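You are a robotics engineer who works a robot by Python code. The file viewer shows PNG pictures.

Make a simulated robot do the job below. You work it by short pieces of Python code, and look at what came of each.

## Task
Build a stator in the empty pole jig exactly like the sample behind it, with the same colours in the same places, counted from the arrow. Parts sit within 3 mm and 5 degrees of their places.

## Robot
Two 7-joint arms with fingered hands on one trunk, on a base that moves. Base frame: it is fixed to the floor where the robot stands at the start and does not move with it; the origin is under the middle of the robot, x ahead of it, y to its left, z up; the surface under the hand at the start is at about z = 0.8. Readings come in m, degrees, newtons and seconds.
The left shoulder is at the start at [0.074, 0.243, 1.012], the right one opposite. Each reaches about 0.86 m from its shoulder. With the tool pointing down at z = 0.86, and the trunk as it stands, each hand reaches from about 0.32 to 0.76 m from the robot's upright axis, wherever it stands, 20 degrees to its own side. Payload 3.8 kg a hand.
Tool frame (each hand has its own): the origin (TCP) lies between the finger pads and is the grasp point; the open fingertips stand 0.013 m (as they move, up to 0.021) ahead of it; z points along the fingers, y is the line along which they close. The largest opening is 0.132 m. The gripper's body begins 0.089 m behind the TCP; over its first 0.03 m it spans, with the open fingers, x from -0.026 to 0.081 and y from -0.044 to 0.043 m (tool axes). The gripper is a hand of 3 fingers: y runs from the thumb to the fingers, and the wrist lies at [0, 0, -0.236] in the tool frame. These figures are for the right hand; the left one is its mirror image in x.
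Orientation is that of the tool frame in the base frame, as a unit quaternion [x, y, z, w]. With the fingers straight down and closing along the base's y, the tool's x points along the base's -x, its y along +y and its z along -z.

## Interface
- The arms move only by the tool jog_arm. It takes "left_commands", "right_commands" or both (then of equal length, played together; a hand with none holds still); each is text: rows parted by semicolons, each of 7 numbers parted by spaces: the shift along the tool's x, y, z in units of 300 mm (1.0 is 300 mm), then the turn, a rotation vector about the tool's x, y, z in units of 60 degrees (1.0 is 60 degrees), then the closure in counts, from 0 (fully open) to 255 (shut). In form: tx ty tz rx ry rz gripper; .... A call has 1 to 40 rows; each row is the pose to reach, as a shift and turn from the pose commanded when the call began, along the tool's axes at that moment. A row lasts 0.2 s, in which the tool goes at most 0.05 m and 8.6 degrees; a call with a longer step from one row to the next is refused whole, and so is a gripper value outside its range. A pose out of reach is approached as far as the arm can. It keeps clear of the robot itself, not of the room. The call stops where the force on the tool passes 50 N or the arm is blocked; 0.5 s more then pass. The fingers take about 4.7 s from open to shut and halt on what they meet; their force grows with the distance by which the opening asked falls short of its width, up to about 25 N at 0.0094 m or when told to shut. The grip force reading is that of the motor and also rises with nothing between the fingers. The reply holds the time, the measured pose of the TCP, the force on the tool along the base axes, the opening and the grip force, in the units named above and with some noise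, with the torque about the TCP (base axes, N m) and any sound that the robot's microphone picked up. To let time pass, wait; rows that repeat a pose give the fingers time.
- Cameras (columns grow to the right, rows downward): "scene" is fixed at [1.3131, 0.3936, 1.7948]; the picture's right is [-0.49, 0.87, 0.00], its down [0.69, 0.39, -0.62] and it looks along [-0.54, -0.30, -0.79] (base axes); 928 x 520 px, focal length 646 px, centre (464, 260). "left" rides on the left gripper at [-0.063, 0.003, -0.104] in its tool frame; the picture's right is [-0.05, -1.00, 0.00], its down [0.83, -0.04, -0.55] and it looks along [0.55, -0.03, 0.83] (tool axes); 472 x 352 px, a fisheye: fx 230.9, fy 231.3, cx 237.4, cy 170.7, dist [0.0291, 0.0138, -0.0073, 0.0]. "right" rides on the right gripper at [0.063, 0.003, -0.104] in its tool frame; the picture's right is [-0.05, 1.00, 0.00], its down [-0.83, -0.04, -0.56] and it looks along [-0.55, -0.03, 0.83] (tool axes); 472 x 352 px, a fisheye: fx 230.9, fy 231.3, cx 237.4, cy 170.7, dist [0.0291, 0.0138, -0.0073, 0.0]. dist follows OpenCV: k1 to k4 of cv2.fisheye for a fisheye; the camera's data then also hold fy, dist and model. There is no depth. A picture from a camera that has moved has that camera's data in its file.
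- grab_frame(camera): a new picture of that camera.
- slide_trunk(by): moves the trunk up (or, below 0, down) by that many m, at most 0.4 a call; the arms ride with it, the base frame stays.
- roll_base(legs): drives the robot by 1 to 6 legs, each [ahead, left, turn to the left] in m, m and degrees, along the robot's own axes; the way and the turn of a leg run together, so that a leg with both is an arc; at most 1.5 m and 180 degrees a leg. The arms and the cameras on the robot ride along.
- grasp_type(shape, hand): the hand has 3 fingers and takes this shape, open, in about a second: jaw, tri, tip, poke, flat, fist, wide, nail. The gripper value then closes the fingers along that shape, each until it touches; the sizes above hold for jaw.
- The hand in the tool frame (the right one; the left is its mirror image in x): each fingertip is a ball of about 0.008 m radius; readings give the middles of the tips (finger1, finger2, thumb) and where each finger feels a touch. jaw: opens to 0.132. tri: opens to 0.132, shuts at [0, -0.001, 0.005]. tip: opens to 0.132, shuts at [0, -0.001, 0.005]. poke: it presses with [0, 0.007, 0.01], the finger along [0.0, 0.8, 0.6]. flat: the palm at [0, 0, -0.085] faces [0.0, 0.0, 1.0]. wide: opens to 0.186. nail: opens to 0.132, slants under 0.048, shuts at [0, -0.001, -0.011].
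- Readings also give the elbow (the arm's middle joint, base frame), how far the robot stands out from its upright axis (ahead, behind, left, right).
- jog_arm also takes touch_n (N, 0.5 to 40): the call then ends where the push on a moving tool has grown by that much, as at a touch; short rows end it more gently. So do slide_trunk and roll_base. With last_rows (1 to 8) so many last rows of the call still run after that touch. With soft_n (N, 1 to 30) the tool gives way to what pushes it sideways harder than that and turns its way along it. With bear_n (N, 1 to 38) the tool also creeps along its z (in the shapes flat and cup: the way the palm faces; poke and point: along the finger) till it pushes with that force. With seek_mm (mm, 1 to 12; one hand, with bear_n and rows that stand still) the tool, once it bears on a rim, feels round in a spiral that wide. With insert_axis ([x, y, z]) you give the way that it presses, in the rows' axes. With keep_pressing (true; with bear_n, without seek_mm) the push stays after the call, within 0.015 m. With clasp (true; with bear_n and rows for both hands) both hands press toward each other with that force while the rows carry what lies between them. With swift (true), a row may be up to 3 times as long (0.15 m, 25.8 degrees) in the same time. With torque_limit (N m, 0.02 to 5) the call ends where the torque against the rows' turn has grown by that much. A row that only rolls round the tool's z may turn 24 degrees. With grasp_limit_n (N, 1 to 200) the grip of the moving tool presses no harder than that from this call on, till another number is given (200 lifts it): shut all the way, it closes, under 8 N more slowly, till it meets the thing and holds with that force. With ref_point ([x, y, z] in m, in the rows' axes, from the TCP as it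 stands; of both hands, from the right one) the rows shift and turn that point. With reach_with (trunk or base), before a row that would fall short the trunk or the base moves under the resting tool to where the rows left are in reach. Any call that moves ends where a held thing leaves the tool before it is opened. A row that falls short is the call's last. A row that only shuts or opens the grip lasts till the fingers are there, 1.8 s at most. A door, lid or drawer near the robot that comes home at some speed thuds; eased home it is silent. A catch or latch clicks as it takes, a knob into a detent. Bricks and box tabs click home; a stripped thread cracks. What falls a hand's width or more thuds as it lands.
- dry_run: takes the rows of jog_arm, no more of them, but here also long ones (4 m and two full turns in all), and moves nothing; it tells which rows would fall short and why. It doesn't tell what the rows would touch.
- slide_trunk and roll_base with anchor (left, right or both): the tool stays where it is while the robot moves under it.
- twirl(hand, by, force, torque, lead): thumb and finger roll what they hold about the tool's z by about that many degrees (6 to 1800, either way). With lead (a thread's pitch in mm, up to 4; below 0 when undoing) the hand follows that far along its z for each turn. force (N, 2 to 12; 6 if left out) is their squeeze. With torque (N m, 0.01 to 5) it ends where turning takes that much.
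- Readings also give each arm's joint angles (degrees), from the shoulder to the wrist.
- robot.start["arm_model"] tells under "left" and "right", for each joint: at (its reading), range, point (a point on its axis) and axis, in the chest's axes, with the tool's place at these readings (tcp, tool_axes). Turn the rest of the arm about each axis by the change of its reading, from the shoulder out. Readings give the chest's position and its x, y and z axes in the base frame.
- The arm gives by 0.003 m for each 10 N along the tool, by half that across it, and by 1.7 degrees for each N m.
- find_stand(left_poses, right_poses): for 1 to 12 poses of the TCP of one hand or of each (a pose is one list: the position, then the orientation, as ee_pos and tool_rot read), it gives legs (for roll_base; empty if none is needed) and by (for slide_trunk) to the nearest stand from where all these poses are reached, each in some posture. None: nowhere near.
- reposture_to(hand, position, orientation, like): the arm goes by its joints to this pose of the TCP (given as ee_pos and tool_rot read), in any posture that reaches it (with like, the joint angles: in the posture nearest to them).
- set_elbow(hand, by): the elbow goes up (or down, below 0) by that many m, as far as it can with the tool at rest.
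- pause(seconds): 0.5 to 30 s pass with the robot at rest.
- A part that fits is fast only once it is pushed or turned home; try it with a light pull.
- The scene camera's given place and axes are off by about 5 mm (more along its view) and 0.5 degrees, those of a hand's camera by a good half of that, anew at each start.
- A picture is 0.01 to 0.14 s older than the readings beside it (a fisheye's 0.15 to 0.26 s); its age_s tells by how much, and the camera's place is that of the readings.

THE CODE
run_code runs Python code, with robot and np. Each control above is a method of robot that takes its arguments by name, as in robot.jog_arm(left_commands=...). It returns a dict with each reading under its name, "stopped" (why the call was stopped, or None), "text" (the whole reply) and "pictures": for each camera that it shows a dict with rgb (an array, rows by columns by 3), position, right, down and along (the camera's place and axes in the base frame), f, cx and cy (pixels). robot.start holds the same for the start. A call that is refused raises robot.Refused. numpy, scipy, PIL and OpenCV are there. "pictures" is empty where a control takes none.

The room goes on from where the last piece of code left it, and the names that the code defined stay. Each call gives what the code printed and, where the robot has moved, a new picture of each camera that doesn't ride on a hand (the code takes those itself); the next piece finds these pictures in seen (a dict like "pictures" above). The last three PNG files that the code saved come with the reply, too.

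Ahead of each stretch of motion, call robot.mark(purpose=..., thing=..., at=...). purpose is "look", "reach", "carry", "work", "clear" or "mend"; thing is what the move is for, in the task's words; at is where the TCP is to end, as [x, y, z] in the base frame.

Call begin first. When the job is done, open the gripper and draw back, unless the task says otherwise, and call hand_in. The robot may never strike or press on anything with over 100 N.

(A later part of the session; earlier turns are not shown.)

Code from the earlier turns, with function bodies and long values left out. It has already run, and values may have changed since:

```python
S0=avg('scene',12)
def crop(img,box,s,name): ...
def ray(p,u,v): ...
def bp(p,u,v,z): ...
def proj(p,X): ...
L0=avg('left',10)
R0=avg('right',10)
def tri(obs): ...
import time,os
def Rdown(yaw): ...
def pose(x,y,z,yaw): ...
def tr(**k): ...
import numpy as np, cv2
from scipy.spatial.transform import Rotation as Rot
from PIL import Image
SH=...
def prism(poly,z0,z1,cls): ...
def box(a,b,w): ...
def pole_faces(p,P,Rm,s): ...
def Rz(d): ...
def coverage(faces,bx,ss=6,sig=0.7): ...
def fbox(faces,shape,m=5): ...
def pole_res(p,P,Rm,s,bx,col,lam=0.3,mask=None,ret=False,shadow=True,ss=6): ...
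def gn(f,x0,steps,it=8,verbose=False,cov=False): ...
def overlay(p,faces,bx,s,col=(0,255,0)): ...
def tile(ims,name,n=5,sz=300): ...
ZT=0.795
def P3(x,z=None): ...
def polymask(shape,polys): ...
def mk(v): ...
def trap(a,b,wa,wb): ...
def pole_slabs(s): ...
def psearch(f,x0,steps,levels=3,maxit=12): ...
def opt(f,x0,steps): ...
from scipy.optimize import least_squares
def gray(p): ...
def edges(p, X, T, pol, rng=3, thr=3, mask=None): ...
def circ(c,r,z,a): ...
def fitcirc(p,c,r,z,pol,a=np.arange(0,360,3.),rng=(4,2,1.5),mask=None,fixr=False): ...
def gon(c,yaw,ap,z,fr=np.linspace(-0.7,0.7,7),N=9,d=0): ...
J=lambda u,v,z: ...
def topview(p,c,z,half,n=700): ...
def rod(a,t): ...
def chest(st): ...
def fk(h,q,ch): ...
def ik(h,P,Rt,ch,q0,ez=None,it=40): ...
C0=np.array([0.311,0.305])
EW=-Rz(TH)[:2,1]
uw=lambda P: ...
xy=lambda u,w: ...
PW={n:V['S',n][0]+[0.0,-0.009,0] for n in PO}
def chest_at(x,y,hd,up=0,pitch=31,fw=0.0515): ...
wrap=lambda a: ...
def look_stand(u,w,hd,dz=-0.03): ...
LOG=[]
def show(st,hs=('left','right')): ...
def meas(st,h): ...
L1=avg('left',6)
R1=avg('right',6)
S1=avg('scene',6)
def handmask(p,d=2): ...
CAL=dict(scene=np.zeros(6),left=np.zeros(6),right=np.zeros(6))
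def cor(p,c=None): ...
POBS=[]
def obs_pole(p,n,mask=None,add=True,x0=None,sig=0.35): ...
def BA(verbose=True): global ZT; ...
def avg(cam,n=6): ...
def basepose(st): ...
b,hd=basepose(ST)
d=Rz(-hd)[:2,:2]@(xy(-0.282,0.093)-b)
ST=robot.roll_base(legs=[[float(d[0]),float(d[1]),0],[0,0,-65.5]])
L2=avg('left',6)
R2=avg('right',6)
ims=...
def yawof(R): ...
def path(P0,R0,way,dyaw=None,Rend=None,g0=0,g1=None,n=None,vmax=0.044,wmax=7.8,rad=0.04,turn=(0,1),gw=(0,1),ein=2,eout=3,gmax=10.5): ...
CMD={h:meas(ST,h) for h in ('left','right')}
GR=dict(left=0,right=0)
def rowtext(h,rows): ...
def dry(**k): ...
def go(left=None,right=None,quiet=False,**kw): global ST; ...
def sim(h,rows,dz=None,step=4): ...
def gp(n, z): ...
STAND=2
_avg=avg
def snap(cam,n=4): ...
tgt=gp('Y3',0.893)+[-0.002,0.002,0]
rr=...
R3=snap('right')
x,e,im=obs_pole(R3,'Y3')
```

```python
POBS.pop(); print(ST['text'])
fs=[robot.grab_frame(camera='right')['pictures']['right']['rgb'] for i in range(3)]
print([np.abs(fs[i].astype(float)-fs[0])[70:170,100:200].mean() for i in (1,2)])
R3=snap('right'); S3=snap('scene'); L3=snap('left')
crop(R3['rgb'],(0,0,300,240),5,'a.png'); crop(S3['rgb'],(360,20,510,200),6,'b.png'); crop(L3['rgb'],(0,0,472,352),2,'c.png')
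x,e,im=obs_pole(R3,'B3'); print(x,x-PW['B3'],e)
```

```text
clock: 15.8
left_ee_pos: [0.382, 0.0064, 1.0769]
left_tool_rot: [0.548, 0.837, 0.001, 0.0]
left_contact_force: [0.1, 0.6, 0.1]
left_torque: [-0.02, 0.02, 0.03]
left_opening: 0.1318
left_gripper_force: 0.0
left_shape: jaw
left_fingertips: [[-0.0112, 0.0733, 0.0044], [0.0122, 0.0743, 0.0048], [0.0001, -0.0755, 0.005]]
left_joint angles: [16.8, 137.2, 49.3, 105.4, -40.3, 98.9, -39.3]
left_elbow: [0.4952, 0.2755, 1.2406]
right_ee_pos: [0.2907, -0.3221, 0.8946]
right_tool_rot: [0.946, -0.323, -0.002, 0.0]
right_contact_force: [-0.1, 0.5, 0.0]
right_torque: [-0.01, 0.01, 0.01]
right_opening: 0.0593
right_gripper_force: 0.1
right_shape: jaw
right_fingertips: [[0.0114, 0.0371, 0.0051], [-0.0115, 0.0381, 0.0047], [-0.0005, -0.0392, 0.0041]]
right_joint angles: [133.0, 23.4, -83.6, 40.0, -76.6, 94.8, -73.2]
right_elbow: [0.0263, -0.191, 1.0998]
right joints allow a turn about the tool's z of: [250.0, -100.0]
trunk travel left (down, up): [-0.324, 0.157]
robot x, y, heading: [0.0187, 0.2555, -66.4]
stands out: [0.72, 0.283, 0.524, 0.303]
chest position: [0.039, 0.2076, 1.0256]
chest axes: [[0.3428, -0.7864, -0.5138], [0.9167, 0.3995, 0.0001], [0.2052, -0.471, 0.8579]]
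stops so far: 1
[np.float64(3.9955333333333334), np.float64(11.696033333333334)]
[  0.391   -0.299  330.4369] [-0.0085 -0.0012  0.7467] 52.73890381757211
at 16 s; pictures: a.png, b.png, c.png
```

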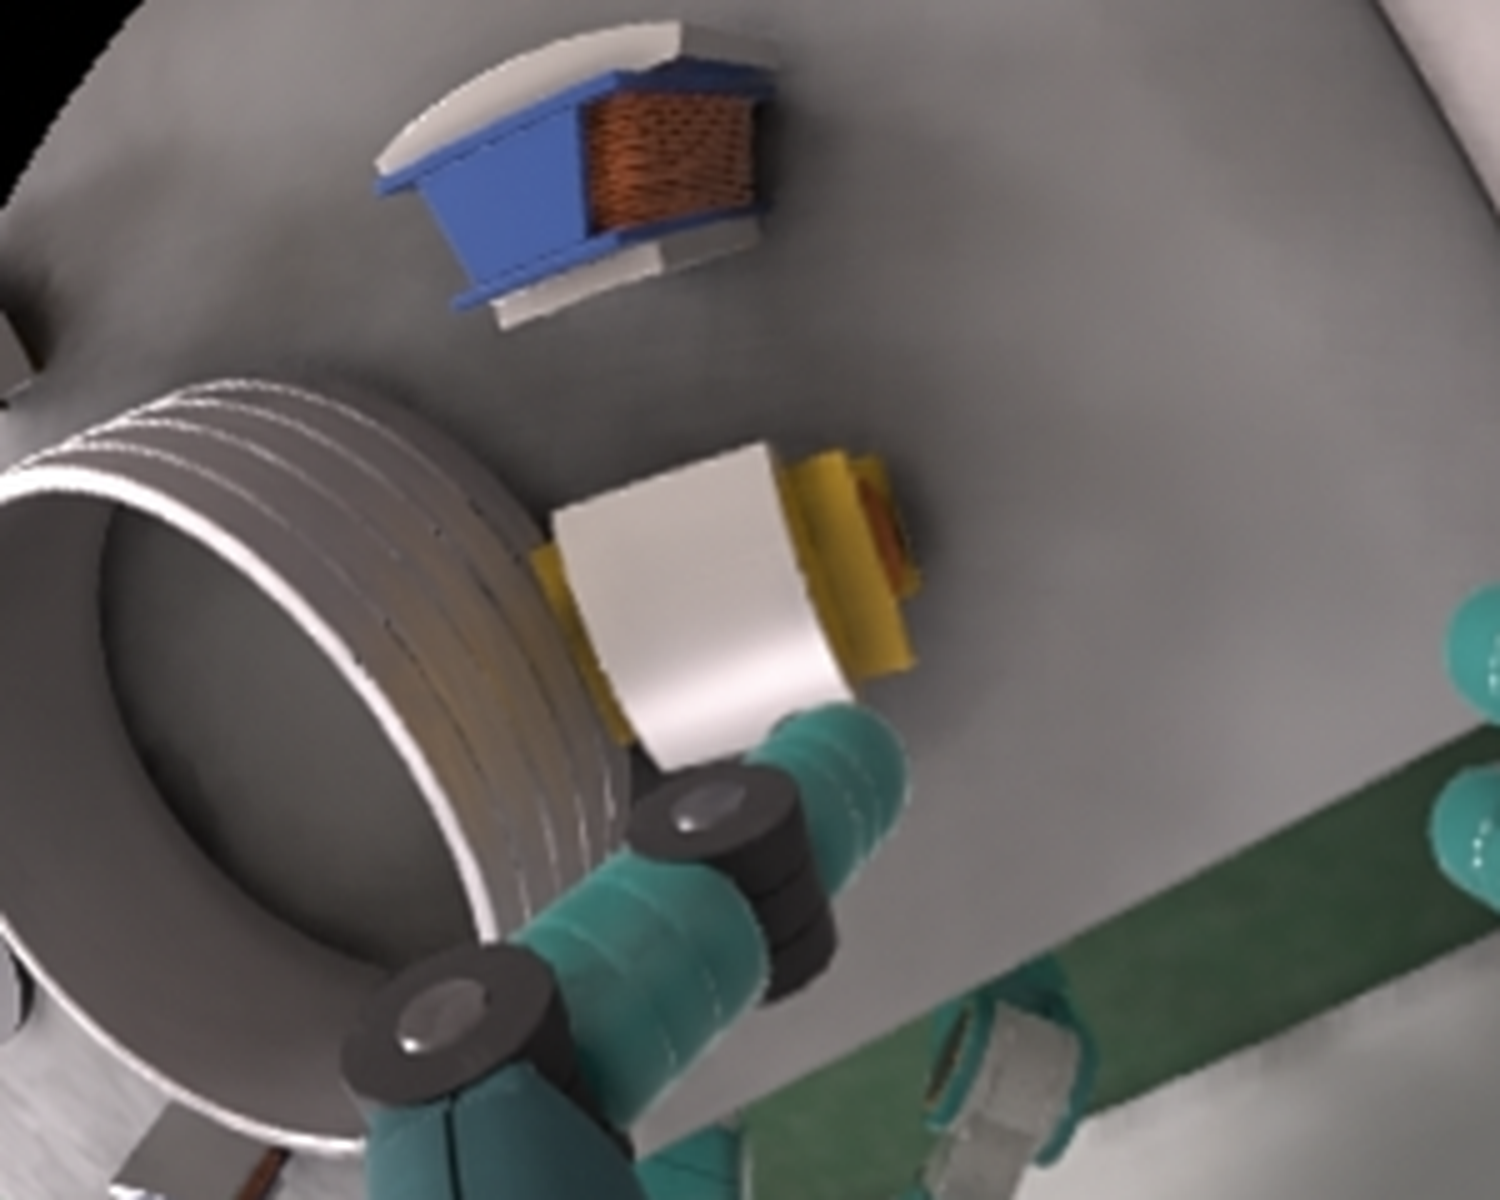

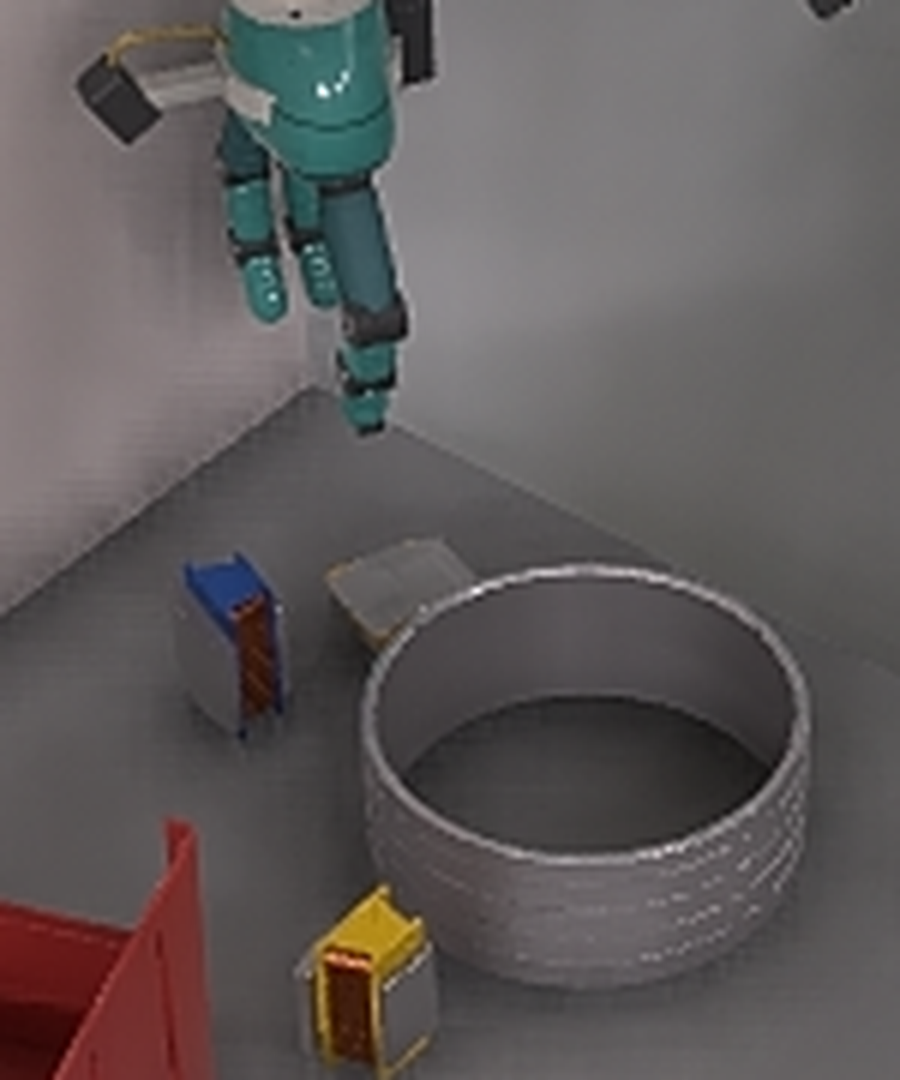

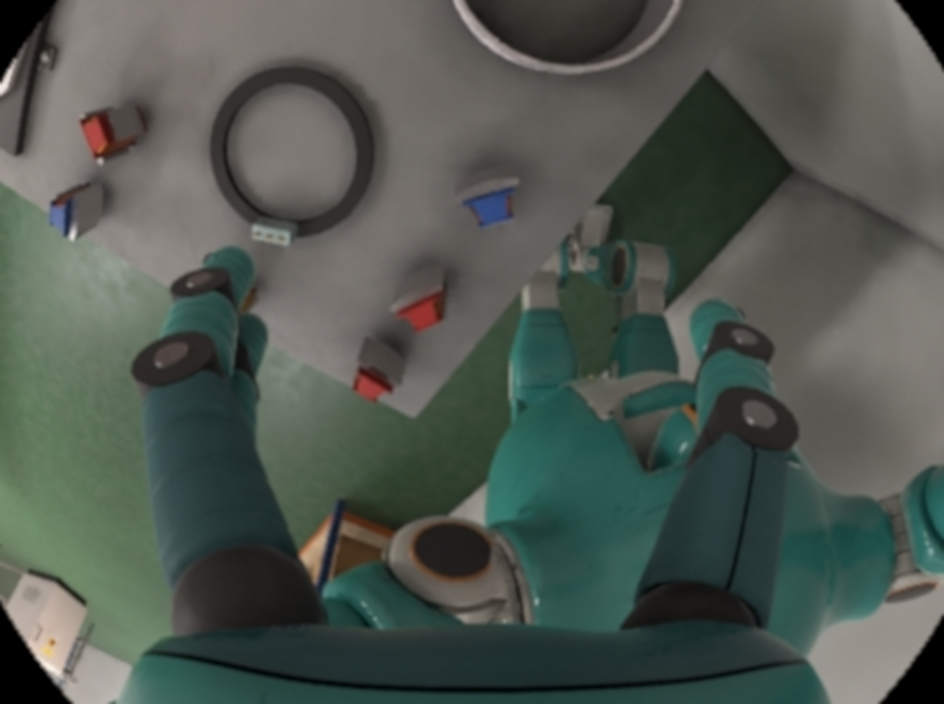

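```python
fs=[]
for i in range(6): fs.append(robot.grab_frame(camera='right')['pictures']['right']['rgb']); time.sleep(0.1)
print([round(np.abs(fs[i].astype(float)-fs[0])[70:170,100:200].mean(),1) for i in range(1,6)])
tile([f[70:170,95:195] for f in fs],'a.png',n=3,sz=450)
OFF={0:np.zeros(3),1:np.zeros(3),2:np.zeros(3)}
def cor(p,c=None,off=None):
    c=CAL[p['cam']] if c is None else c; o=(OFF if off is None else off)[p['stand']]
    if 'A0' not in p:
        A=np.column_stack([p['right'],p['down'],p['along']]); U,_,Vt=np.linalg.svd(A); p['A0']=U@Vt; p['p0']=p['position'].copy(); gray(p)
    q=dict(p); Ro=cv2.Rodrigues(np.radians([0,0,o[2]]))[0]; A=Ro@p['A0']@cv2.Rodrigues(np.radians(c[3:]))[0]; c0=np.array([0.2,0.1,0])
    q.update(position=Ro@(p['p0']+p['A0']@c[:3]-c0)+c0+[o[0],o[1],0],right=A[:,0],down=A[:,1],along=A[:,2]); return q
def BA(so=0.004,verbose=True):
    global ZT
    names=list(PW); cn=['scene','left','right']; sts=[s for s in OFF if s!=STAND]; k0=19+2*len(names)
    def un(x):
        off={s:x[k0+3*i:k0+3*i+3] for i,s in enumerate(sts)}; off[STAND]=np.zeros(3)
        return {c:x[6*i:6*i+6] for i,c in enumerate(cn)},x[18],{n:x[19+2*i:21+2*i] for i,n in enumerate(names)},off
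    sg=np.r_[[.005,.005,.01,.5,.5,.5],[.003,.003,.004,.3,.3,.3]*2]; sgo=np.array([so,so,so*100]*len(sts))
    def f(x):
        cal,z,P,off=un(x); cc={}
        r=[x[:18]/sg,x[k0:]/sgo]
        for p,n,uv,yw,s in POBS:
            if id(p) not in cc: cc[id(p)]=cor(p,cal[p['cam']],off)
            r.append((proj(cc[id(p)],np.r_[P[n],z+0.045])-uv)/s)
        return np.concatenate(r)
    x0=np.r_[np.concatenate([CAL[c] for c in cn]),ZT,np.concatenate([PW[n][:2] for n in names]),np.concatenate([OFF[s] for s in sts])]
    o=least_squares(f,x0,x_scale=np.r_[sg,[1e-3]*(k0-18),sgo],loss='soft_l1',f_scale=2); cal,z,P,off=un(o.x); CAL.update(cal); ZT=z; OFF.update(off)
    sd=np.sqrt(np.diag(np.linalg.inv(o.jac.T@o.jac)))
    for n in names: PW[n]=np.r_[P[n],np.median([o_[3] for o_ in POBS if o_[1]==n])]
    if verbose:
        for i,c in enumerate(cn): print(c,CAL[c],sd[6*i:6*i+6])
        print('ZT',z,sd[18],'cost',2*o.cost,'off',OFF,'B3',PW['B3'])
BA(1e-5); BA(0.004)
R3=snap('right'); S3=snap('scene')
P,R=meas(ST,'right'); tips=np.array(ST['right_fingertips'])@R.T+P
def ball(q,X,r):
    d=X-q['position']; d/=np.linalg.norm(d); a=np.cross(d,[0.3,0.5,0.1]); a/=np.linalg.norm(a); b=np.cross(d,a); t=np.linspace(0,2*np.pi,40)[:,None]
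    return (proj(q,X+r*(np.cos(t)*a+np.sin(t)*b)),'')
Image.fromarray(overlay(cor(R3),[ball(cor(R3),t,0.008) for t in tips],(120,90,360,220),6)).save('b.png')
Pl,Rl=meas(ST,'left'); tl=np.array(ST['left_fingertips'])@Rl.T+Pl
Image.fromarray(overlay(cor(S3),[ball(cor(S3),t,0.008) for t in list(tips)+list(tl)],(380,30,560,120),8)).save('c.png')
```

```text
[np.float64(3.8), np.float64(7.1), np.float64(4.2), np.float64(1.3), np.float64(6.4)]
scene [ 0.002  -0.0017 -0.0022  0.0273 -0.283  -0.3606] [0.0033 0.0035 0.0032 0.1478 0.1372 0.0939]
left [-0.0022 -0.0042 -0.0047 -0.2167  0.0424  0.12  ] [0.0009 0.0019 0.0025 0.1824 0.1107 0.0818]
right [ 0.0018  0.0003  0.0008 -0.1622  0.0902 -0.1239] [0.0008 0.0016 0.0023 0.1224 0.116  0.0637]
ZT 0.796600632180965 0.002746498611335023 cost 60.656766081083425 off {0: array([-0.,  0.,  0.]), 1: array([ 0., -0., -0.]), 2: array([0., 0., 0.])} B3 [  0.3939  -0.3001 329.7597]
scene [-0.0018 -0.0017 -0.0018  0.0452 -0.2031 -0.351 ] [0.0037 0.0037 0.0055 0.1468 0.1467 0.1601]
left [-0.0004 -0.0038 -0.0047 -0.2741 -0.0098  0.1052] [0.0016 0.002  0.0025 0.1842 0.1306 0.1492]
right [ 0.0004 -0.0003  0.001  -0.1589  0.0673 -0.1446] [0.0011 0.0018 0.0023 0.1215 0.1368 0.1417]
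ZT 0.7963800373722345 0.002952596556558601 cost 24.62411353468461 off {0: array([-0.0017,  0.0019,  0.1667]), 1: array([0.    , 0.0015, 0.1679]), 2: array([0., 0., 0.])} B3 [  0.395   -0.2993 329.7597]
at 16 s; pictures: a.png, b.png, c.png
```

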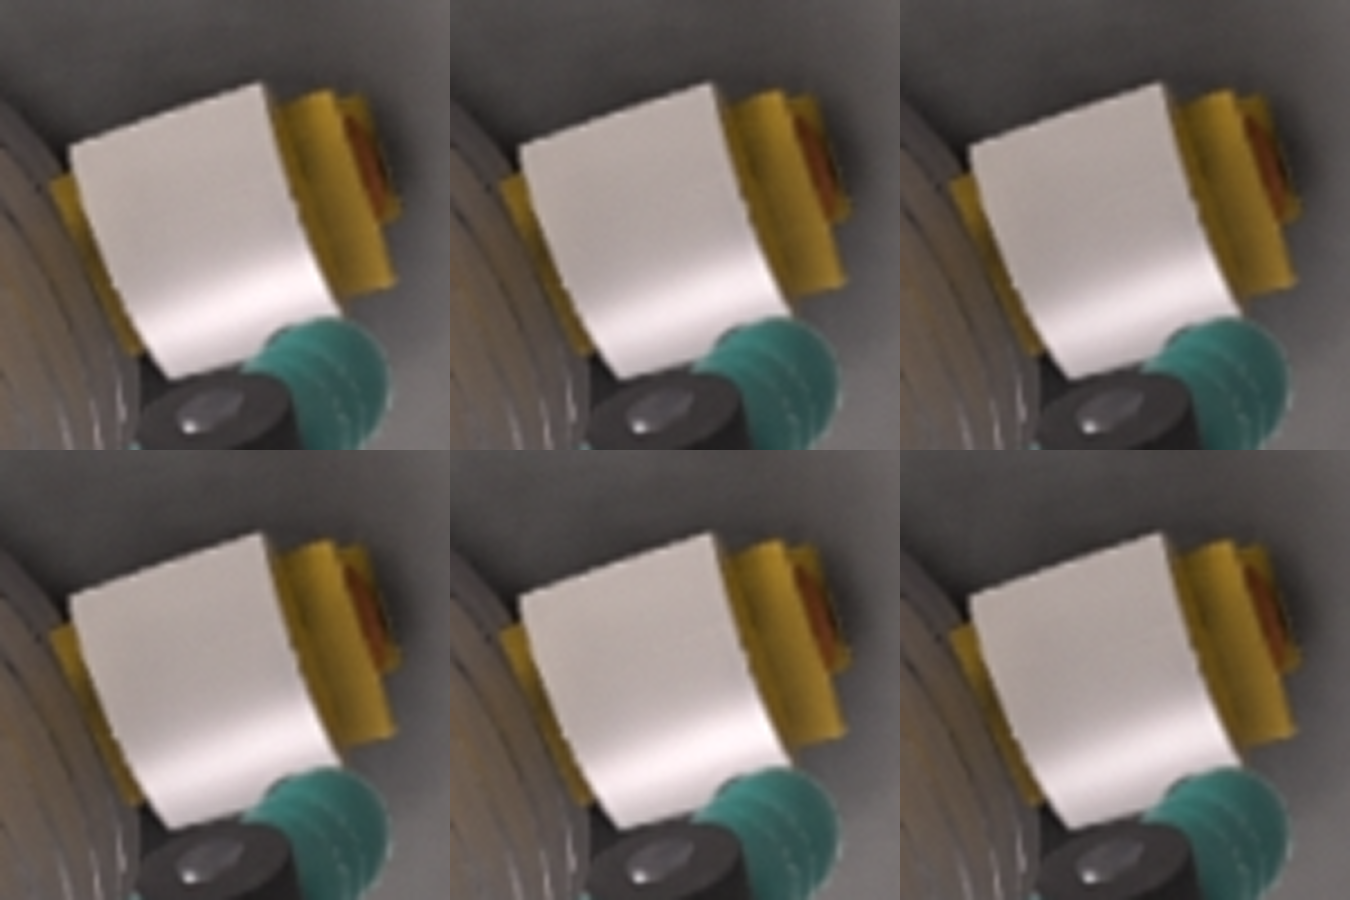

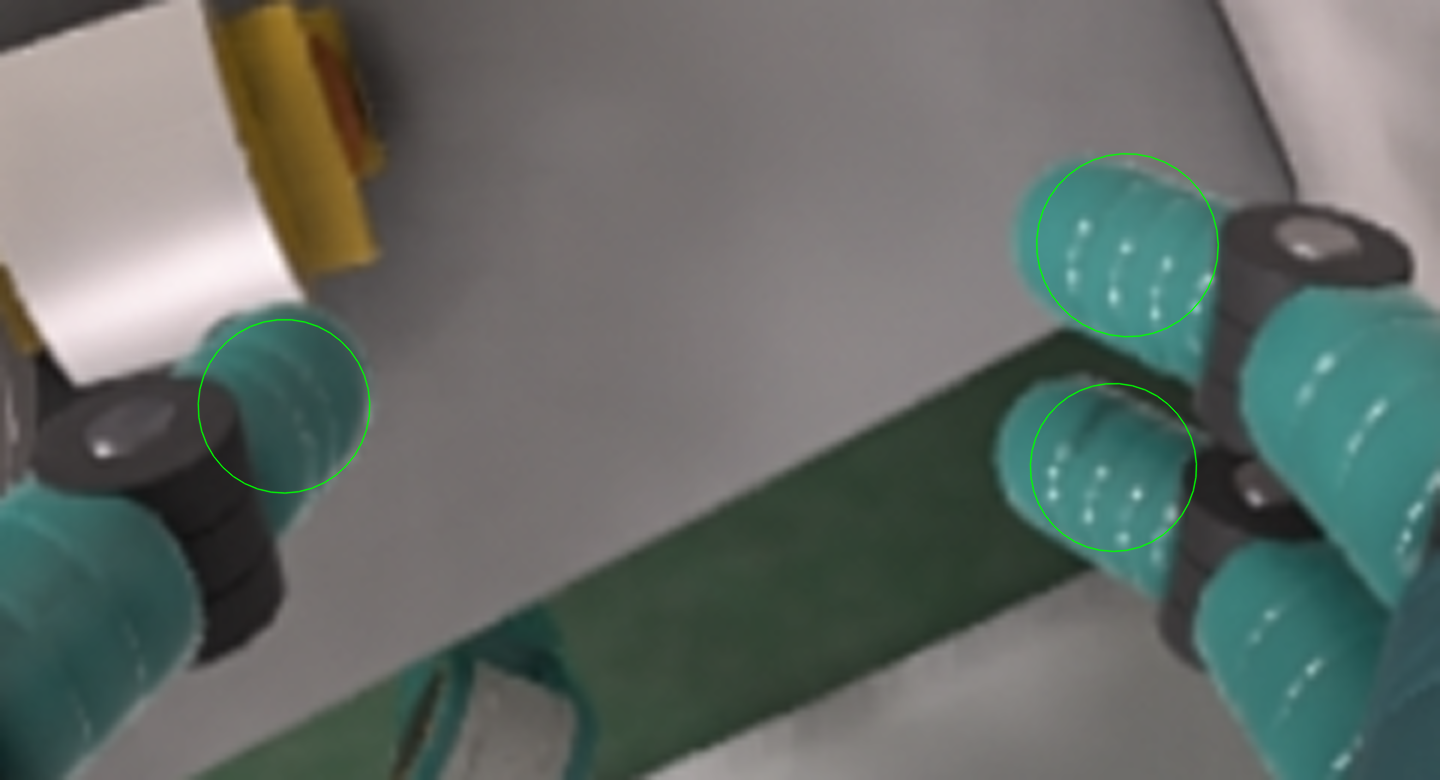

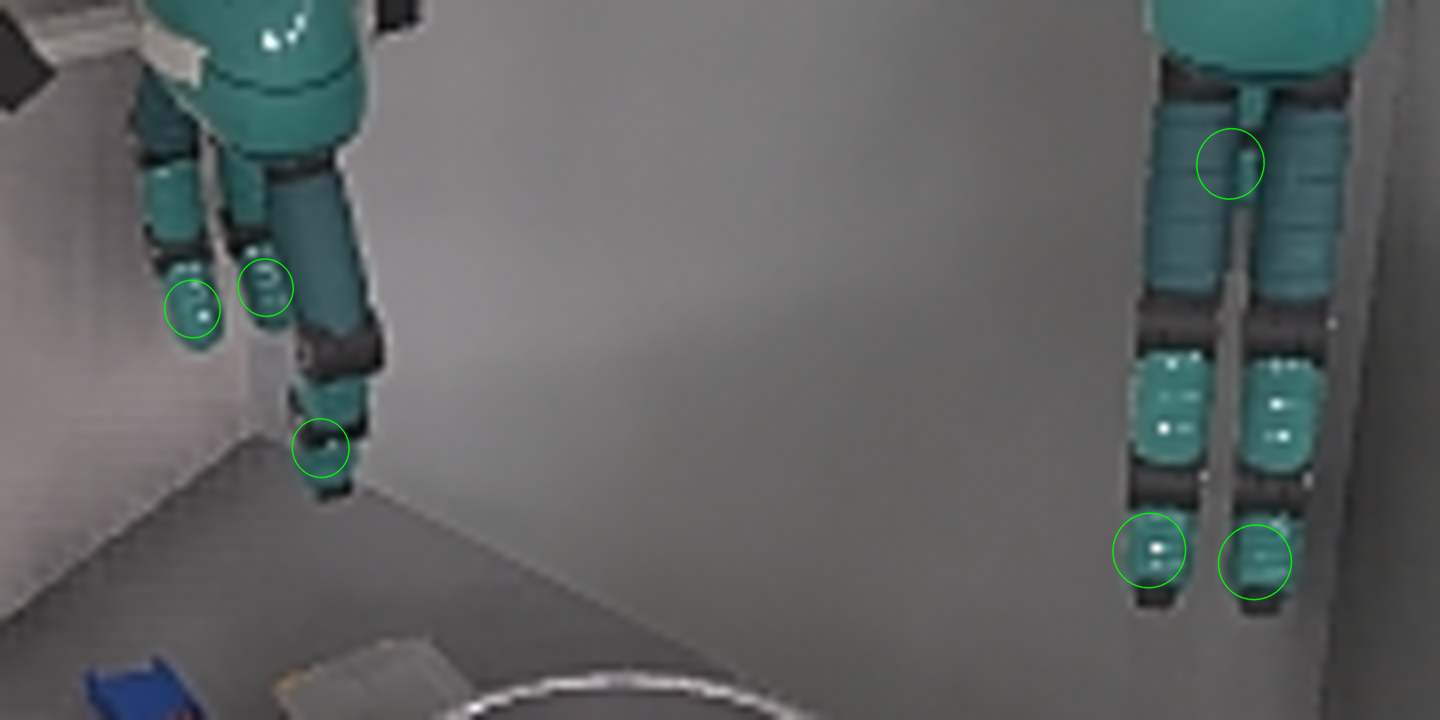

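```python
def toolpose(p):
    # tool pose from the camera data (nominal mount found from the start pictures)
    cor(p); M,t=MOUNT[p['cam']]; R=p['A0']@M.T; return p['p0']-R@t,R
MOUNT={}
for h,ps in (('right',[(R0,robot.start),(R2,R2['st']),(R3,R3['st'])]),('left',[(L0,robot.start),(L2,L2['st']),(L3,L3['st'])])):
    Ms=[];ts=[]
    for p,st in ps:
        cor(p); P,R=meas(st,h); Ms.append(R.T@p['A0']); ts.append(R.T@(p['p0']-P))
    M=Rot.from_matrix(Ms).mean(); MOUNT[h]=(M.as_matrix(),np.mean(ts,0)); print(h,np.array(ts)*1000,np.degrees((Rot.from_matrix(Ms)*M.inv()).as_rotvec()).round(2))
def tipsnom(o): y=0.008+0.066*o/0.1318; return np.array([[0.012,y,0.005],[-0.012,y,0.005],[0,-y-0.001,0.004]])
ims=[]
for p in (R2,L2):
    P,R=toolpose(p); q=cor(p); B=[ball(q,t,0.008) for t in tipsnom(0.1318)@R.T+P]
    ims+=[overlay(q,B,(75,105,165,195),6),overlay(q,B,(315,105,405,195),6)]
tile(ims,'a.png',n=2,sz=540)
def Rlie(a): # axis bottom->top heads a, yoke up
    ez=Rz(a)[:,0]; er=np.array([0,0,1.]); return np.column_stack([er,np.cross(ez,er),ez])
q=cor(R3); m=handmask(R3)*polymask(R3['rgb'].shape,[[(124,156),(134,150),(160,150),(170,200),(124,200)]])
c=bp(q,141,121,ZT+0.033); print(c)
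def lie(x): R=Rlie(x[2]); return np.array([x[0],x[1],ZT+0.0149+(x[3] if len(x)>3 else 0)])-R[:,2]*0.03,R
x=np.array([c[0],c[1],65.]); bx=(98,80,192,160)
x,e=gn(lambda x:pole_res(q,*lie(x),SH,bx,'Y',mask=m,lam=1,ss=4),x,[5e-4,5e-4,2],it=20)
x,e=opt(lambda x:pole_res(q,*lie(x),SH,bx,'Y',mask=m,lam=1,ss=4),x,[4e-4,4e-4,1]); print(x,e); LIE=x
print(opt(lambda x:pole_res(q,*lie(x),SH,bx,'Y',mask=m,lam=1,ss=4),np.r_[x,0],[4e-4,4e-4,1,1e-3]))
tile([overlay(q,pole_faces(q,*lie(x),SH),bx,8),overlay(cor(S3),pole_faces(cor(S3),*lie(x),SH),(405,100,450,140),16)],'b.png',n=2,sz=720)
for zt in (0.06,0.064):
  for nm,p in (('S0',S0),('R0',R0),('R1',R1),('L0',L0),('S3',S3),('R3',R3)):
    print('housing',zt,nm,fitcirc(cor(p),(0.393,-0.147),0.080,ZT+zt,-1,rng=(6,4,2,1.5),mask=handmask(p))[0],fitcirc(cor(p),(0.393,-0.147),0.076,ZT+zt,1,rng=(6,4,2,1.5),mask=handmask(p))[0])
```

```text
right [[  61.5       3.8    -104.7   ]
 [  63.5329    3.1726 -106.    ]
 [  60.8631    2.2032 -104.0285]] [[ 0.12 -0.09  0.04]
 [-0.07  0.01 -0.01]
 [-0.05  0.08 -0.03]]
left [[ -62.2065    3.2844 -104.3935]
 [ -60.8027    2.7731 -105.    ]
 [ -60.7147    3.3106 -105.1612]] [[ 0.06 -0.02 -0.01]
 [-0.08  0.05  0.12]
 [ 0.02 -0.03 -0.11]]
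[ 0.3392 -0.26    0.8294]
[ 0.3387 -0.2574 60.9894] 64.91977237958993
(array([ 0.3383, -0.2592, 61.1277,  0.0034]), np.float64(60.659005081267956))
housing 0.06 S0 [ 0.3901 -0.1486  0.0806] [ 0.3904 -0.1488  0.0758]
housing 0.06 R0 [ 0.3931 -0.1489  0.081 ] [ 0.3927 -0.1483  0.0763]
housing 0.06 R1 [ 0.3932 -0.1498  0.0813] [ 0.3926 -0.1492  0.0762]
housing 0.06 L0 [ 0.3916 -0.1505  0.0817] [ 0.3919 -0.1499  0.0756]
housing 0.06 S3 [ 0.39   -0.1487  0.0805] [ 0.3903 -0.1487  0.0758]
housing 0.06 R3 [ 0.3932 -0.1456  0.0812] [ 0.3929 -0.1469  0.0761]
housing 0.064 S0 [ 0.394  -0.1463  0.0802] [ 0.3943 -0.1465  0.0755]
housing 0.064 R0 [ 0.3905 -0.1479  0.0798] [ 0.3901 -0.1474  0.0751]
housing 0.064 R1 [ 0.3912 -0.1462  0.0801] [ 0.3906 -0.1456  0.075 ]
housing 0.064 L0 [ 0.3921 -0.1457  0.0807] [ 0.3924 -0.1451  0.0746]
housing 0.064 S3 [ 0.3939 -0.1463  0.0801] [ 0.3942 -0.1464  0.0755]
housing 0.064 R3 [ 0.3916 -0.1517  0.0789] [ 0.3913 -0.153   0.0739]
at 16 s; pictures: a.png, b.png
```

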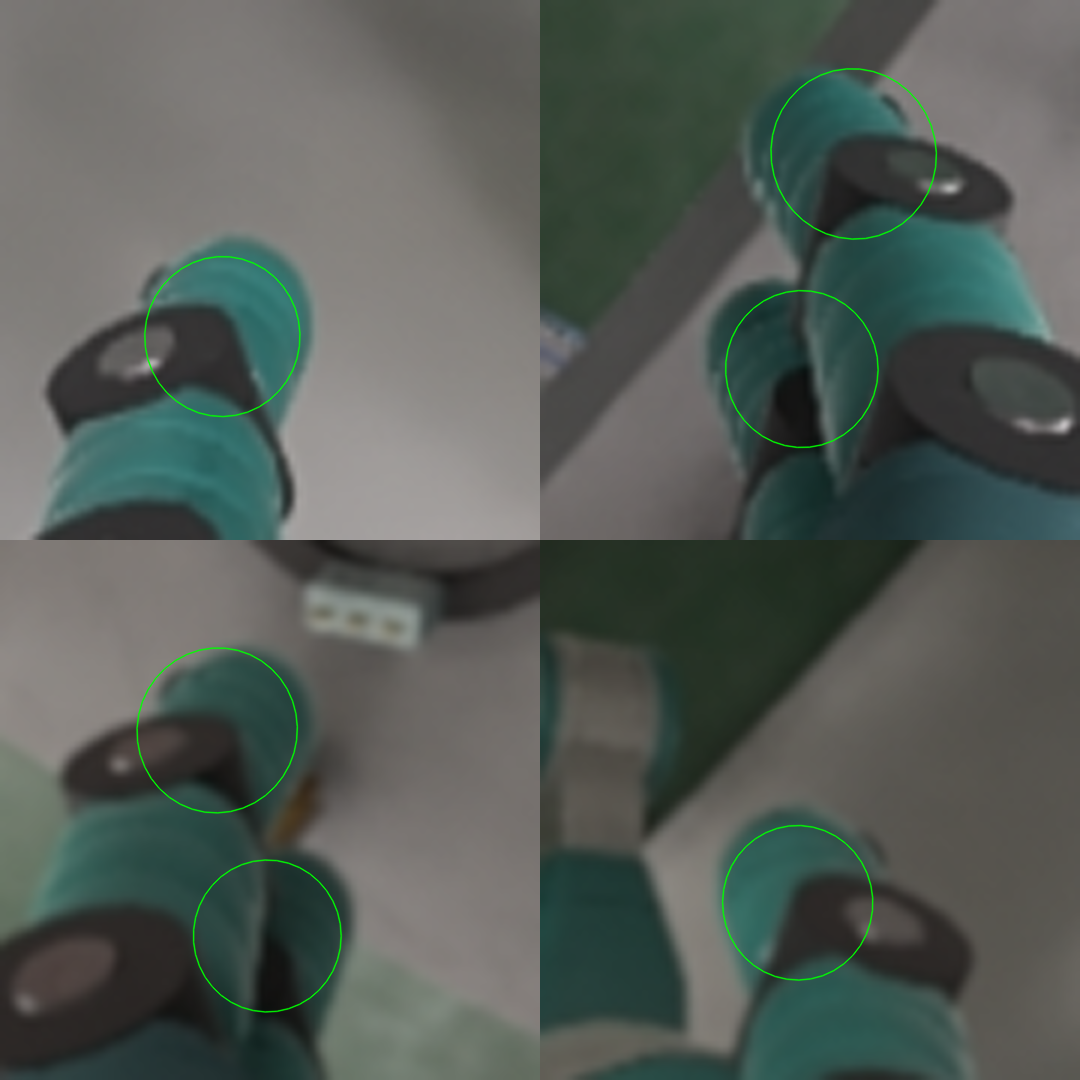

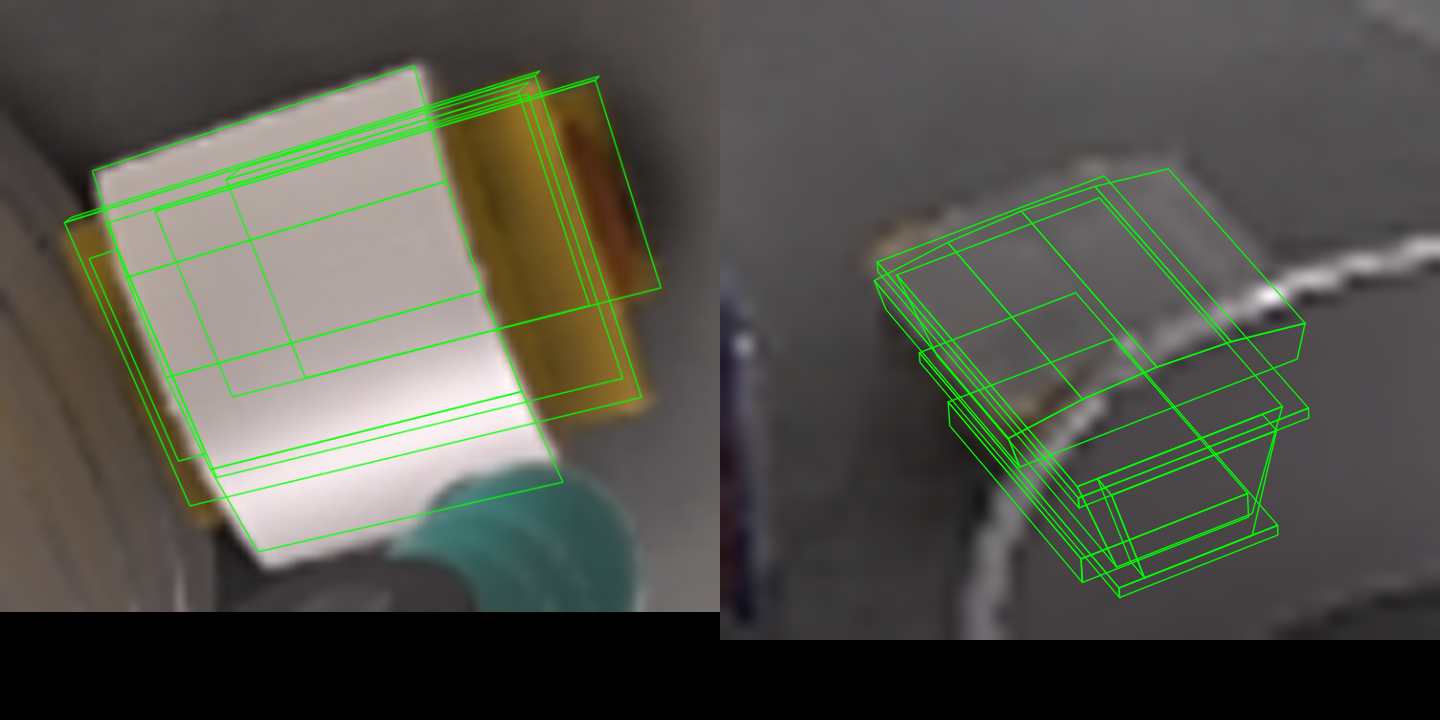

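```python
LIE=np.array([0.3383,-0.259,61.1]); HC=np.array([0.392,-0.148])
ch=chest(ST); q0=np.array(ST['left_joint angles'])
dry(left=path(*CMD['left'],[gp('B3',0.90)],Rend=Rdown(PW['B3'][2])))
for tg in ([0.42,-0.15,0.99],[0.41,-0.22,0.97],gp('B3',0.91)):
    q1,e,el=ik('left',np.array(tg),Rdown(330),ch,[120,40,-50,80,-40,100,0],ez=tg[2]+0.2); print(tg,q1.round(),e)
    for t in np.linspace(0,1,9):
        p,R,pts,_=fk('left',q0+(q1-q0)*t,ch); print('   ',uw(p).round(3),p[2].round(3),'z',R[:,2].round(2),'el',uw(pts[3]).round(2),pts[3][2].round(2),'wr',uw(pts[5]).round(2))
# side grasp on the lying pole
def Ry(d): return Rot.from_euler('y',d,degrees=True).as_matrix()
def Rx(d): return Rot.from_euler('x',d,degrees=True).as_matrix()
TILT=18
Rg=Rdown(LIE[2]-90)@Ry(-TILT); print(Rg)
Pg=np.r_[LIE[:2],ZT+0.020]
for dz in (0,0.08): print(ik('right',Pg+[0,0,dz],Rg,ch,ST['right_joint angles'],ez=1.02+dz))
Ph=Rg.T@Rlie(LIE[2])
for yw in (130,150,170,190):
    Rs=Rz(yw)@Ph.T; Ps=np.r_[xy(0.06,0.575),ZT+0.03]
    for ez in (0.8,0.9,1.0):
        q,e,el=ik('right',Ps,Rs,ch,[100,40,-80,90,-60,50,-100],ez=ez); print(yw,Rs[:,2].round(2),q.round(),round(e,4),uw(el).round(3),el[2].round(2))
```

```text
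left hand would fall short: row 5, 6, 7, 8, 9, 10, 11 (row 5: joint 2 at its end (1 is at the shoulder); short by 0.017 m and 3.0 degrees; another posture of the arm reaches the last pose; with reach_with the robot looks for a place from which the rows are in reach)
left fingertips at the last pose, as now bent (base frame): [[0.453, -0.348, 0.895], [0.465, -0.328, 0.895], [0.33, -0.262, 0.896]]
[0.42, -0.15, 0.99] [148.  72. -97.  92. -63.  94. -94.] 1.9917679788001563e-07
    [0.113 0.285] 1.077 z [ 0. -0. -1.] el [0.19 0.  ] 1.24 wr [0.11 0.28]
    [0.175 0.267] 1.085 z [-0.07 -0.12 -0.99] el [ 0.2  -0.04] 1.22 wr [0.19 0.24]
    [0.22  0.256] 1.073 z [-0.17 -0.21 -0.96] el [ 0.23 -0.07] 1.18 wr [0.25 0.2 ]
    [0.245 0.266] 1.046 z [-0.27 -0.25 -0.93] el [ 0.25 -0.07] 1.14 wr [0.3 0.2]
    [0.248 0.296] 1.015 z [-0.36 -0.24 -0.9 ] el [ 0.27 -0.04] 1.1 wr [0.32 0.23]
    [0.231 0.338] 0.991 z [-0.4  -0.18 -0.9 ] el [0.28 0.01] 1.09 wr [0.32 0.28]
    [0.204 0.38 ] 0.978 z [-0.36 -0.1  -0.93] el [0.28 0.06] 1.1 wr [0.28 0.35]
    [0.18  0.413] 0.976 z [-0.22 -0.03 -0.97] el [0.27 0.11] 1.14 wr [0.23 0.4 ]
    [0.174 0.434] 0.99 z [-0. -0. -1.] el [0.24 0.14] 1.19 wr [0.17 0.43]
[0.41, -0.22, 0.97] [142.  60. -93.  76. -66.  95. -98.] 1.672840285340568e-07
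    [0.113 0.285] 1.077 z [ 0. -0. -1.] el [0.19 0.  ] 1.24 wr [0.11 0.28]
    [0.184 0.27 ] 1.088 z [-0.1  -0.14 -0.98] el [ 0.21 -0.04] 1.21 wr [0.2  0.23]
    [0.239 0.263] 1.073 z [-0.22 -0.25 -0.94] el [ 0.24 -0.07] 1.16 wr [0.28 0.2 ]
    [0.27  0.279] 1.038 z [-0.34 -0.29 -0.89] el [ 0.26 -0.06] 1.11 wr [0.34 0.2 ]
    [0.274 0.32 ] 0.999 z [-0.43 -0.27 -0.86] el [ 0.28 -0.02] 1.08 wr [0.37 0.24]
    [0.252 0.375] 0.968 z [-0.48 -0.19 -0.86] el [0.29 0.04] 1.07 wr [0.36 0.31]
    [0.218 0.429] 0.951 z [-0.43 -0.09 -0.9 ] el [0.28 0.11] 1.08 wr [0.31 0.39]
    [0.187 0.473] 0.949 z [-0.27 -0.02 -0.96] el [0.26 0.17] 1.12 wr [0.25 0.46]
    [0.175 0.505] 0.97 z [-0. -0. -1.] el [0.22 0.21] 1.17 wr [0.17 0.5 ]
[ 0.3967 -0.3003  0.91  ] [ 130.   43.  -83.   52.  -77.   96. -106.] 2.636505268881604e-07
    [0.113 0.285] 1.077 z [ 0. -0. -1.] el [0.19 0.  ] 1.24 wr [0.11 0.28]
    [0.201 0.275] 1.092 z [-0.13 -0.18 -0.97] el [ 0.22 -0.05] 1.2 wr [0.22 0.23]
    [0.273 0.27 ] 1.071 z [-0.25 -0.31 -0.92] el [ 0.25 -0.06] 1.14 wr [0.32 0.19]
    [0.316 0.291] 1.02 z [-0.38 -0.36 -0.85] el [ 0.27 -0.04] 1.08 wr [0.39 0.19]
    [0.323 0.342] 0.962 z [-0.49 -0.33 -0.81] el [0.29 0.01] 1.04 wr [0.42 0.25]
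    [0.295 0.412] 0.913 z [-0.54 -0.23 -0.81] el [0.29 0.08] 1.02 wr [0.41 0.34]
    [0.247 0.482] 0.885 z [-0.49 -0.11 -0.87] el [0.27 0.16] 1.03 wr [0.36 0.44]
    [0.201 0.54 ] 0.881 z [-0.31 -0.01 -0.95] el [0.24 0.23] 1.06 wr [0.27 0.53]
    [0.173 0.586] 0.91 z [-0. -0. -1.] el [0.18 0.29] 1.11 wr [0.17 0.59]
[[ 0.4596  0.8755 -0.1493]
 [ 0.8326 -0.4833 -0.2705]
 [-0.309   0.     -0.9511]]
(array([ 121.4159,    7.9582,  -65.9441,   46.5386, -115.3272,  102.5622, -156.3731]), np.float64(2.990883439381933e-07), array([ 0.0784, -0.1518,  1.0202]))
(array([ 136.4947,   10.7133,  -82.8902,   42.8977,  -91.498 ,   99.6334, -157.9555]), np.float64(2.5964239254939214e-07), array([ 0.0803, -0.1404,  1.1002]))
130 [ 0.61 -0.73 -0.31] [  72.   31.  -51.  123. -164.   82.  -29.] 0.1786 [-0.374  0.534] 0.81
130 [ 0.61 -0.73 -0.31] [  91.   41.  -72.  121. -164.   84.   -5.] 0.1336 [-0.359  0.592] 0.9
130 [ 0.61 -0.73 -0.31] [ 112.   42.  -95.  120. -164.   83.   17.] 0.0899 [-0.325  0.606] 1.0
150 [ 0.82 -0.48 -0.31] [  65.   37.  -40.  119. -164.   54.  -49.] 0.0399 [-0.427  0.536] 0.8
150 [ 0.82 -0.48 -0.31] [  83.   51.  -63.  120. -164.   52.  -19.] 0.0819 [-0.429  0.599] 0.9
150 [ 0.82 -0.48 -0.31] [ 106.   55.  -90.  122. -164.   54.    8.] 0.1275 [-0.402  0.621] 1.0
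170 [ 0.94 -0.17 -0.31] [  63.   39.  -29.  110. -129.   41.  -90.] 0.0 [-0.445  0.537] 0.8
170 [ 0.94 -0.17 -0.31] [  79.   55.  -56.  111. -143.   23.  -57.] 0.0 [-0.462  0.598] 0.9
170 [ 0.94 -0.17 -0.31] [  98.   62.  -81.  112. -164.   18.   -9.] 0.0788 [-0.448  0.62 ] 0.98
190 [ 0.94  0.17 -0.31] [  66.   33.  -20.   94.  -93.   55. -132.] 0.0 [-0.413  0.536] 0.8
190 [ 0.94  0.17 -0.31] [  81.   53.  -51.   95.  -65.   30. -140.] 0.0 [-0.449  0.599] 0.9
190 [ 0.94  0.17 -0.31] [ 103.   61.  -86.   96.   -3.   16. -187.] 0.0 [-0.434  0.623] 1.0
at 16 s; pictures: scene
```

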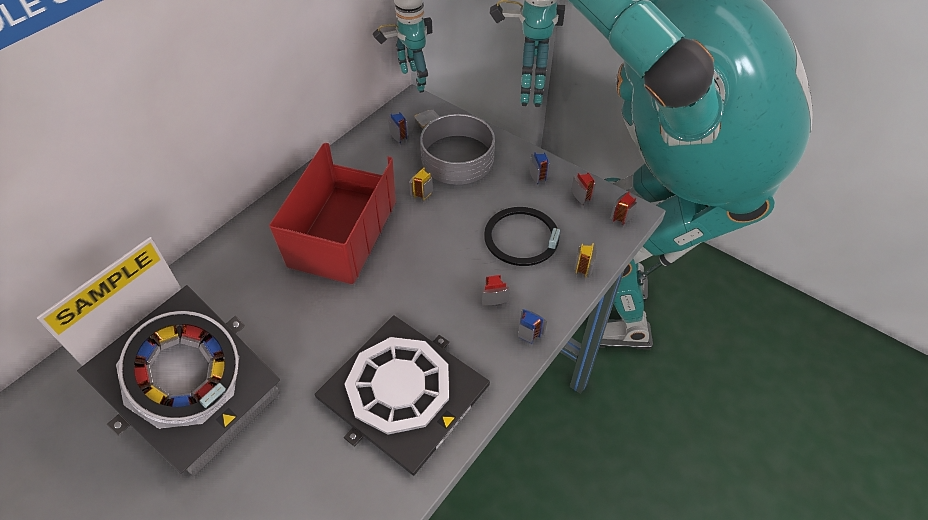

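```python
Pw=np.r_[xy(-0.045,0.54),0.915]
rr=path(*CMD['right'],[Pw],Rend=Rg,g0=140,g1=118,n=16)
dry(right=rr)
robot.mark(purpose='reach',thing='blue pole',at=gp('B3',0.842).tolist())
ST=robot.reposture_to(hand='left',position=[0.42,-0.15,0.99],orientation=pose(0,0,0,330)[3:],like=[148,72,-97,92,-63,94,-94]); show(ST)
CMD['left']=meas(ST,'left')
ll=path(*CMD['left'],[gp('B3',0.92)+[0,0.012,0],gp('B3',0.892)],Rend=Rdown(PW['B3'][2]),g0=0,g1=150,gw=(0,0.9),n=16)
dry(left=ll,right=rr)
```

```text
every row is in reach
right fingertips at the last pose, as now bent (base frame): [[0.226, -0.231, 0.905], [0.215, -0.251, 0.913], [0.153, -0.204, 0.91]]
t 20.9 stopped None base [0.0187, 0.2555, -66.4] chest [0.0389, 0.2075, 1.0256]
  left [0.4192, -0.1502, 0.9911] yaw 329.84 tilt [0.1  0.06] F [0.8, 0.7, 0.6] T [0.0, 0.0, -0.04] open 0.1318 grip 0.1 
     q [144.8, 71.6, -91.8, 91.8, -64.6, 96.7, -93.3] elbow uw [0.238 0.145] 1.181
  right [0.2907, -0.322, 0.8947] yaw 232.30 tilt [-0.15 -0.07] F [-0.1, 0.4, -0.1] T [0.0, 0.02, 0.01] open 0.0593 grip 0.0 
     q [133.0, 23.4, -83.6, 40.2, -76.7, 94.8, -73.2] elbow uw [-0.214  0.529] 1.0991
  extra {'stops so far': 1}
every row is in reach
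left fingertips at the last pose, as now bent (base frame): [[0.456, -0.348, 0.886], [0.468, -0.327, 0.886], [0.333, -0.263, 0.887]]
right fingertips at the last pose, as now bent (base frame): [[0.226, -0.231, 0.905], [0.215, -0.251, 0.913], [0.153, -0.204, 0.91]]
at 21 s; pictures: scene
```

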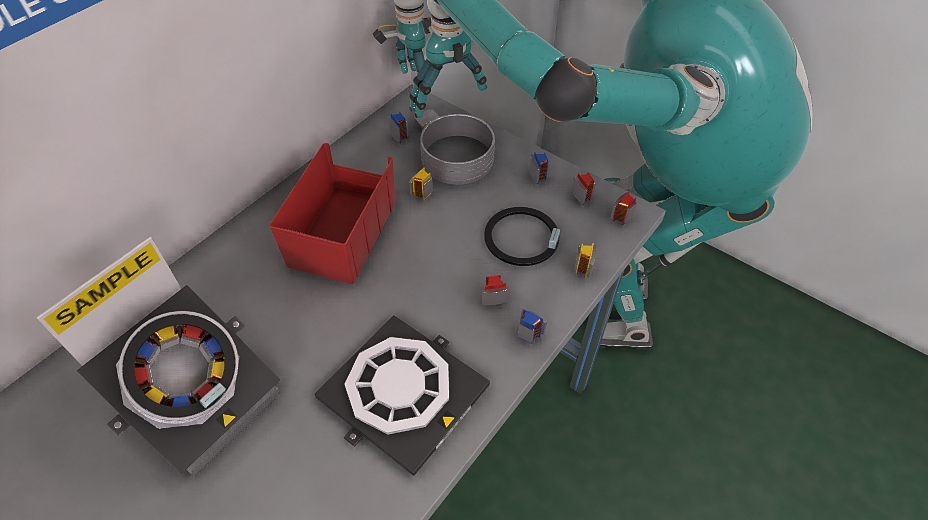

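```python
def spheres(h,P,R,g):
    o=0.1318*(1-g/255); y=0.008+o/2; S=[]
    k=(0.1318-o)/0.0725
    ch_=[(y,0.005,0.008),(y+0.006+0.008*k,-0.014,0.0105),(y+0.004+0.022*k,-0.040,0.012),(0.032,-0.088,0.013)]
    for x,sg in ((0.012,1),(-0.012,1),(0,-1)):
        for a,b in zip(ch_[:-1],ch_[1:]):
            for t in (0,0.33,0.66): v=np.array(a)*(1-t)+np.array(b)*t; S.append([x,sg*v[0],v[1],v[2]])
    S+=[[0,s*0.02,-0.11,0.028] for s in (-1,1)]+[[0,0,z,0.042] for z in (-0.15,-0.19,-0.236)]+[[0.067,0.003,-0.113,0.017],[0.045,0,-0.115,0.012]]
    S=np.array(S)
    if h=='left': S[:,0]*=-1
    return S[:,:3]@R.T+P,S[:,3]
def gap(A,B): return (np.linalg.norm(A[0][:,None]-B[0][None],axis=2)-A[1][:,None]-B[1][None]).min()
def gap_h(A,c=None,z0=None,H=0.062):
    c=HC if c is None else c; z0=ZT if z0 is None else z0
    r=np.linalg.norm(A[0][:,:2]-c,axis=1); return (np.hypot(np.maximum(np.abs(r-0.078)-0.0025,0),np.maximum(A[0][:,2]-z0-H,0))-A[1]).min()
def gap_p(A): return (0.692-(A[0][:,:2]-C0)@EW-A[1]).min()
L4=snap('left')
for n in ('B3','Y2','B1'):
    uv=proj(cor(L4),P3(PW[n])+[0,0,0.04]); print(n,uv)
gs=[round(gap(spheres('left',*a),spheres('right',*b))*1000) for a,b in zip(ll,rr)]
print(gs,[round(gap_p(spheres('left',*a))*1000) for a in ll],[round(gap_p(spheres('right',*a))*1000) for a in rr],[round(gap_h(spheres('right',*a))*1000) for a in rr])
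for tl in (10,15,18,22,26): print(tl,gap_h(spheres('right',Pg,Rdown(LIE[2]-90)@Ry(-tl),118)),gap_h(spheres('right',Pg,Rdown(LIE[2]-90)@Ry(-tl),185)))
if min(gs)>20:
    go(left=ll,right=rr)
    L5=snap('left'); R5=snap('right')
    x,e,im=obs_pole(L5,'B3'); print(x,x-PW['B3'],e)
    tile([L4['rgb'],L5['rgb'],R5['rgb']]+im,'a.png',n=3,sz=560)
```

```text
B3 [191.6359 -34.2726]
Y2 [162.3646 129.2627]
B1 [333.1602 186.5114]
[85, 76, 64, 56, 54, 47, 47, 28, 22, 33, 56, 56, 55, 61, 67, 70] [173, 165, 153, 140, 128, 116, 104, 91, 79, 67, 55, 44, 34, 29, 27, 25] [-3, 0, 6, 13, 21, 27, 34, 42, 51, 62, 73, 85, 98, 106, 112, 115] [74, 73, 72, 75, 79, 85, 93, 102, 112, 118, 114, 111, 108, 105, 103, 102]
10 0.02739705568113566 0.025198738760193885
15 0.022197035695953857 0.020843678626247544
18 0.018891574617025324 0.018121744407637648
22 0.014441903746121192 0.013675054997752532
26 0.009944070878170279 0.009183102472903909
left 16 rows; err mm [ 0.1 -0.1 -0.3] deg [ 0.06 -0.1   0.09]
right 16 rows; err mm [-1.   0.7 -1.1] deg [-0.25 -0.38 -0.06]
t 24.6 stopped None base [0.0187, 0.2555, -66.4] chest [0.0391, 0.2076, 1.0254]
  left [0.3968, -0.3004, 0.8917] yaw 329.84 tilt [0.1  0.06] F [0.2, 0.4, 0.2] T [-0.02, 0.0, 0.04] open 0.0536 grip 0.3 
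     q [133.5, 43.5, -94.8, 53.7, -68.9, 89.4, -106.6] elbow uw [0.171 0.29 ] 1.1206
  right [0.1866, -0.2219, 0.9139] yaw 331.05 tilt [ -8.21 -15.73] F [-0.1, 0.2, -0.6] T [0.05, 0.0, 0.0] open 0.069 grip 0.1 
     q [137.8, 42.6, -83.9, 97.9, -82.7, 99.1, -134.0] elbow uw [-0.299  0.576] 1.1498
  extra {"left joints allow a turn about the tool's z of": [60.0, -290.0], "right joints allow a turn about the tool's z of": [310.0, -30.0], 'stops so far': 1}
[  0.392   -0.3026 330.6365] [-0.003  -0.0034  0.8768] 27.136827595358913
at 25 s; pictures: scene, a.png
```

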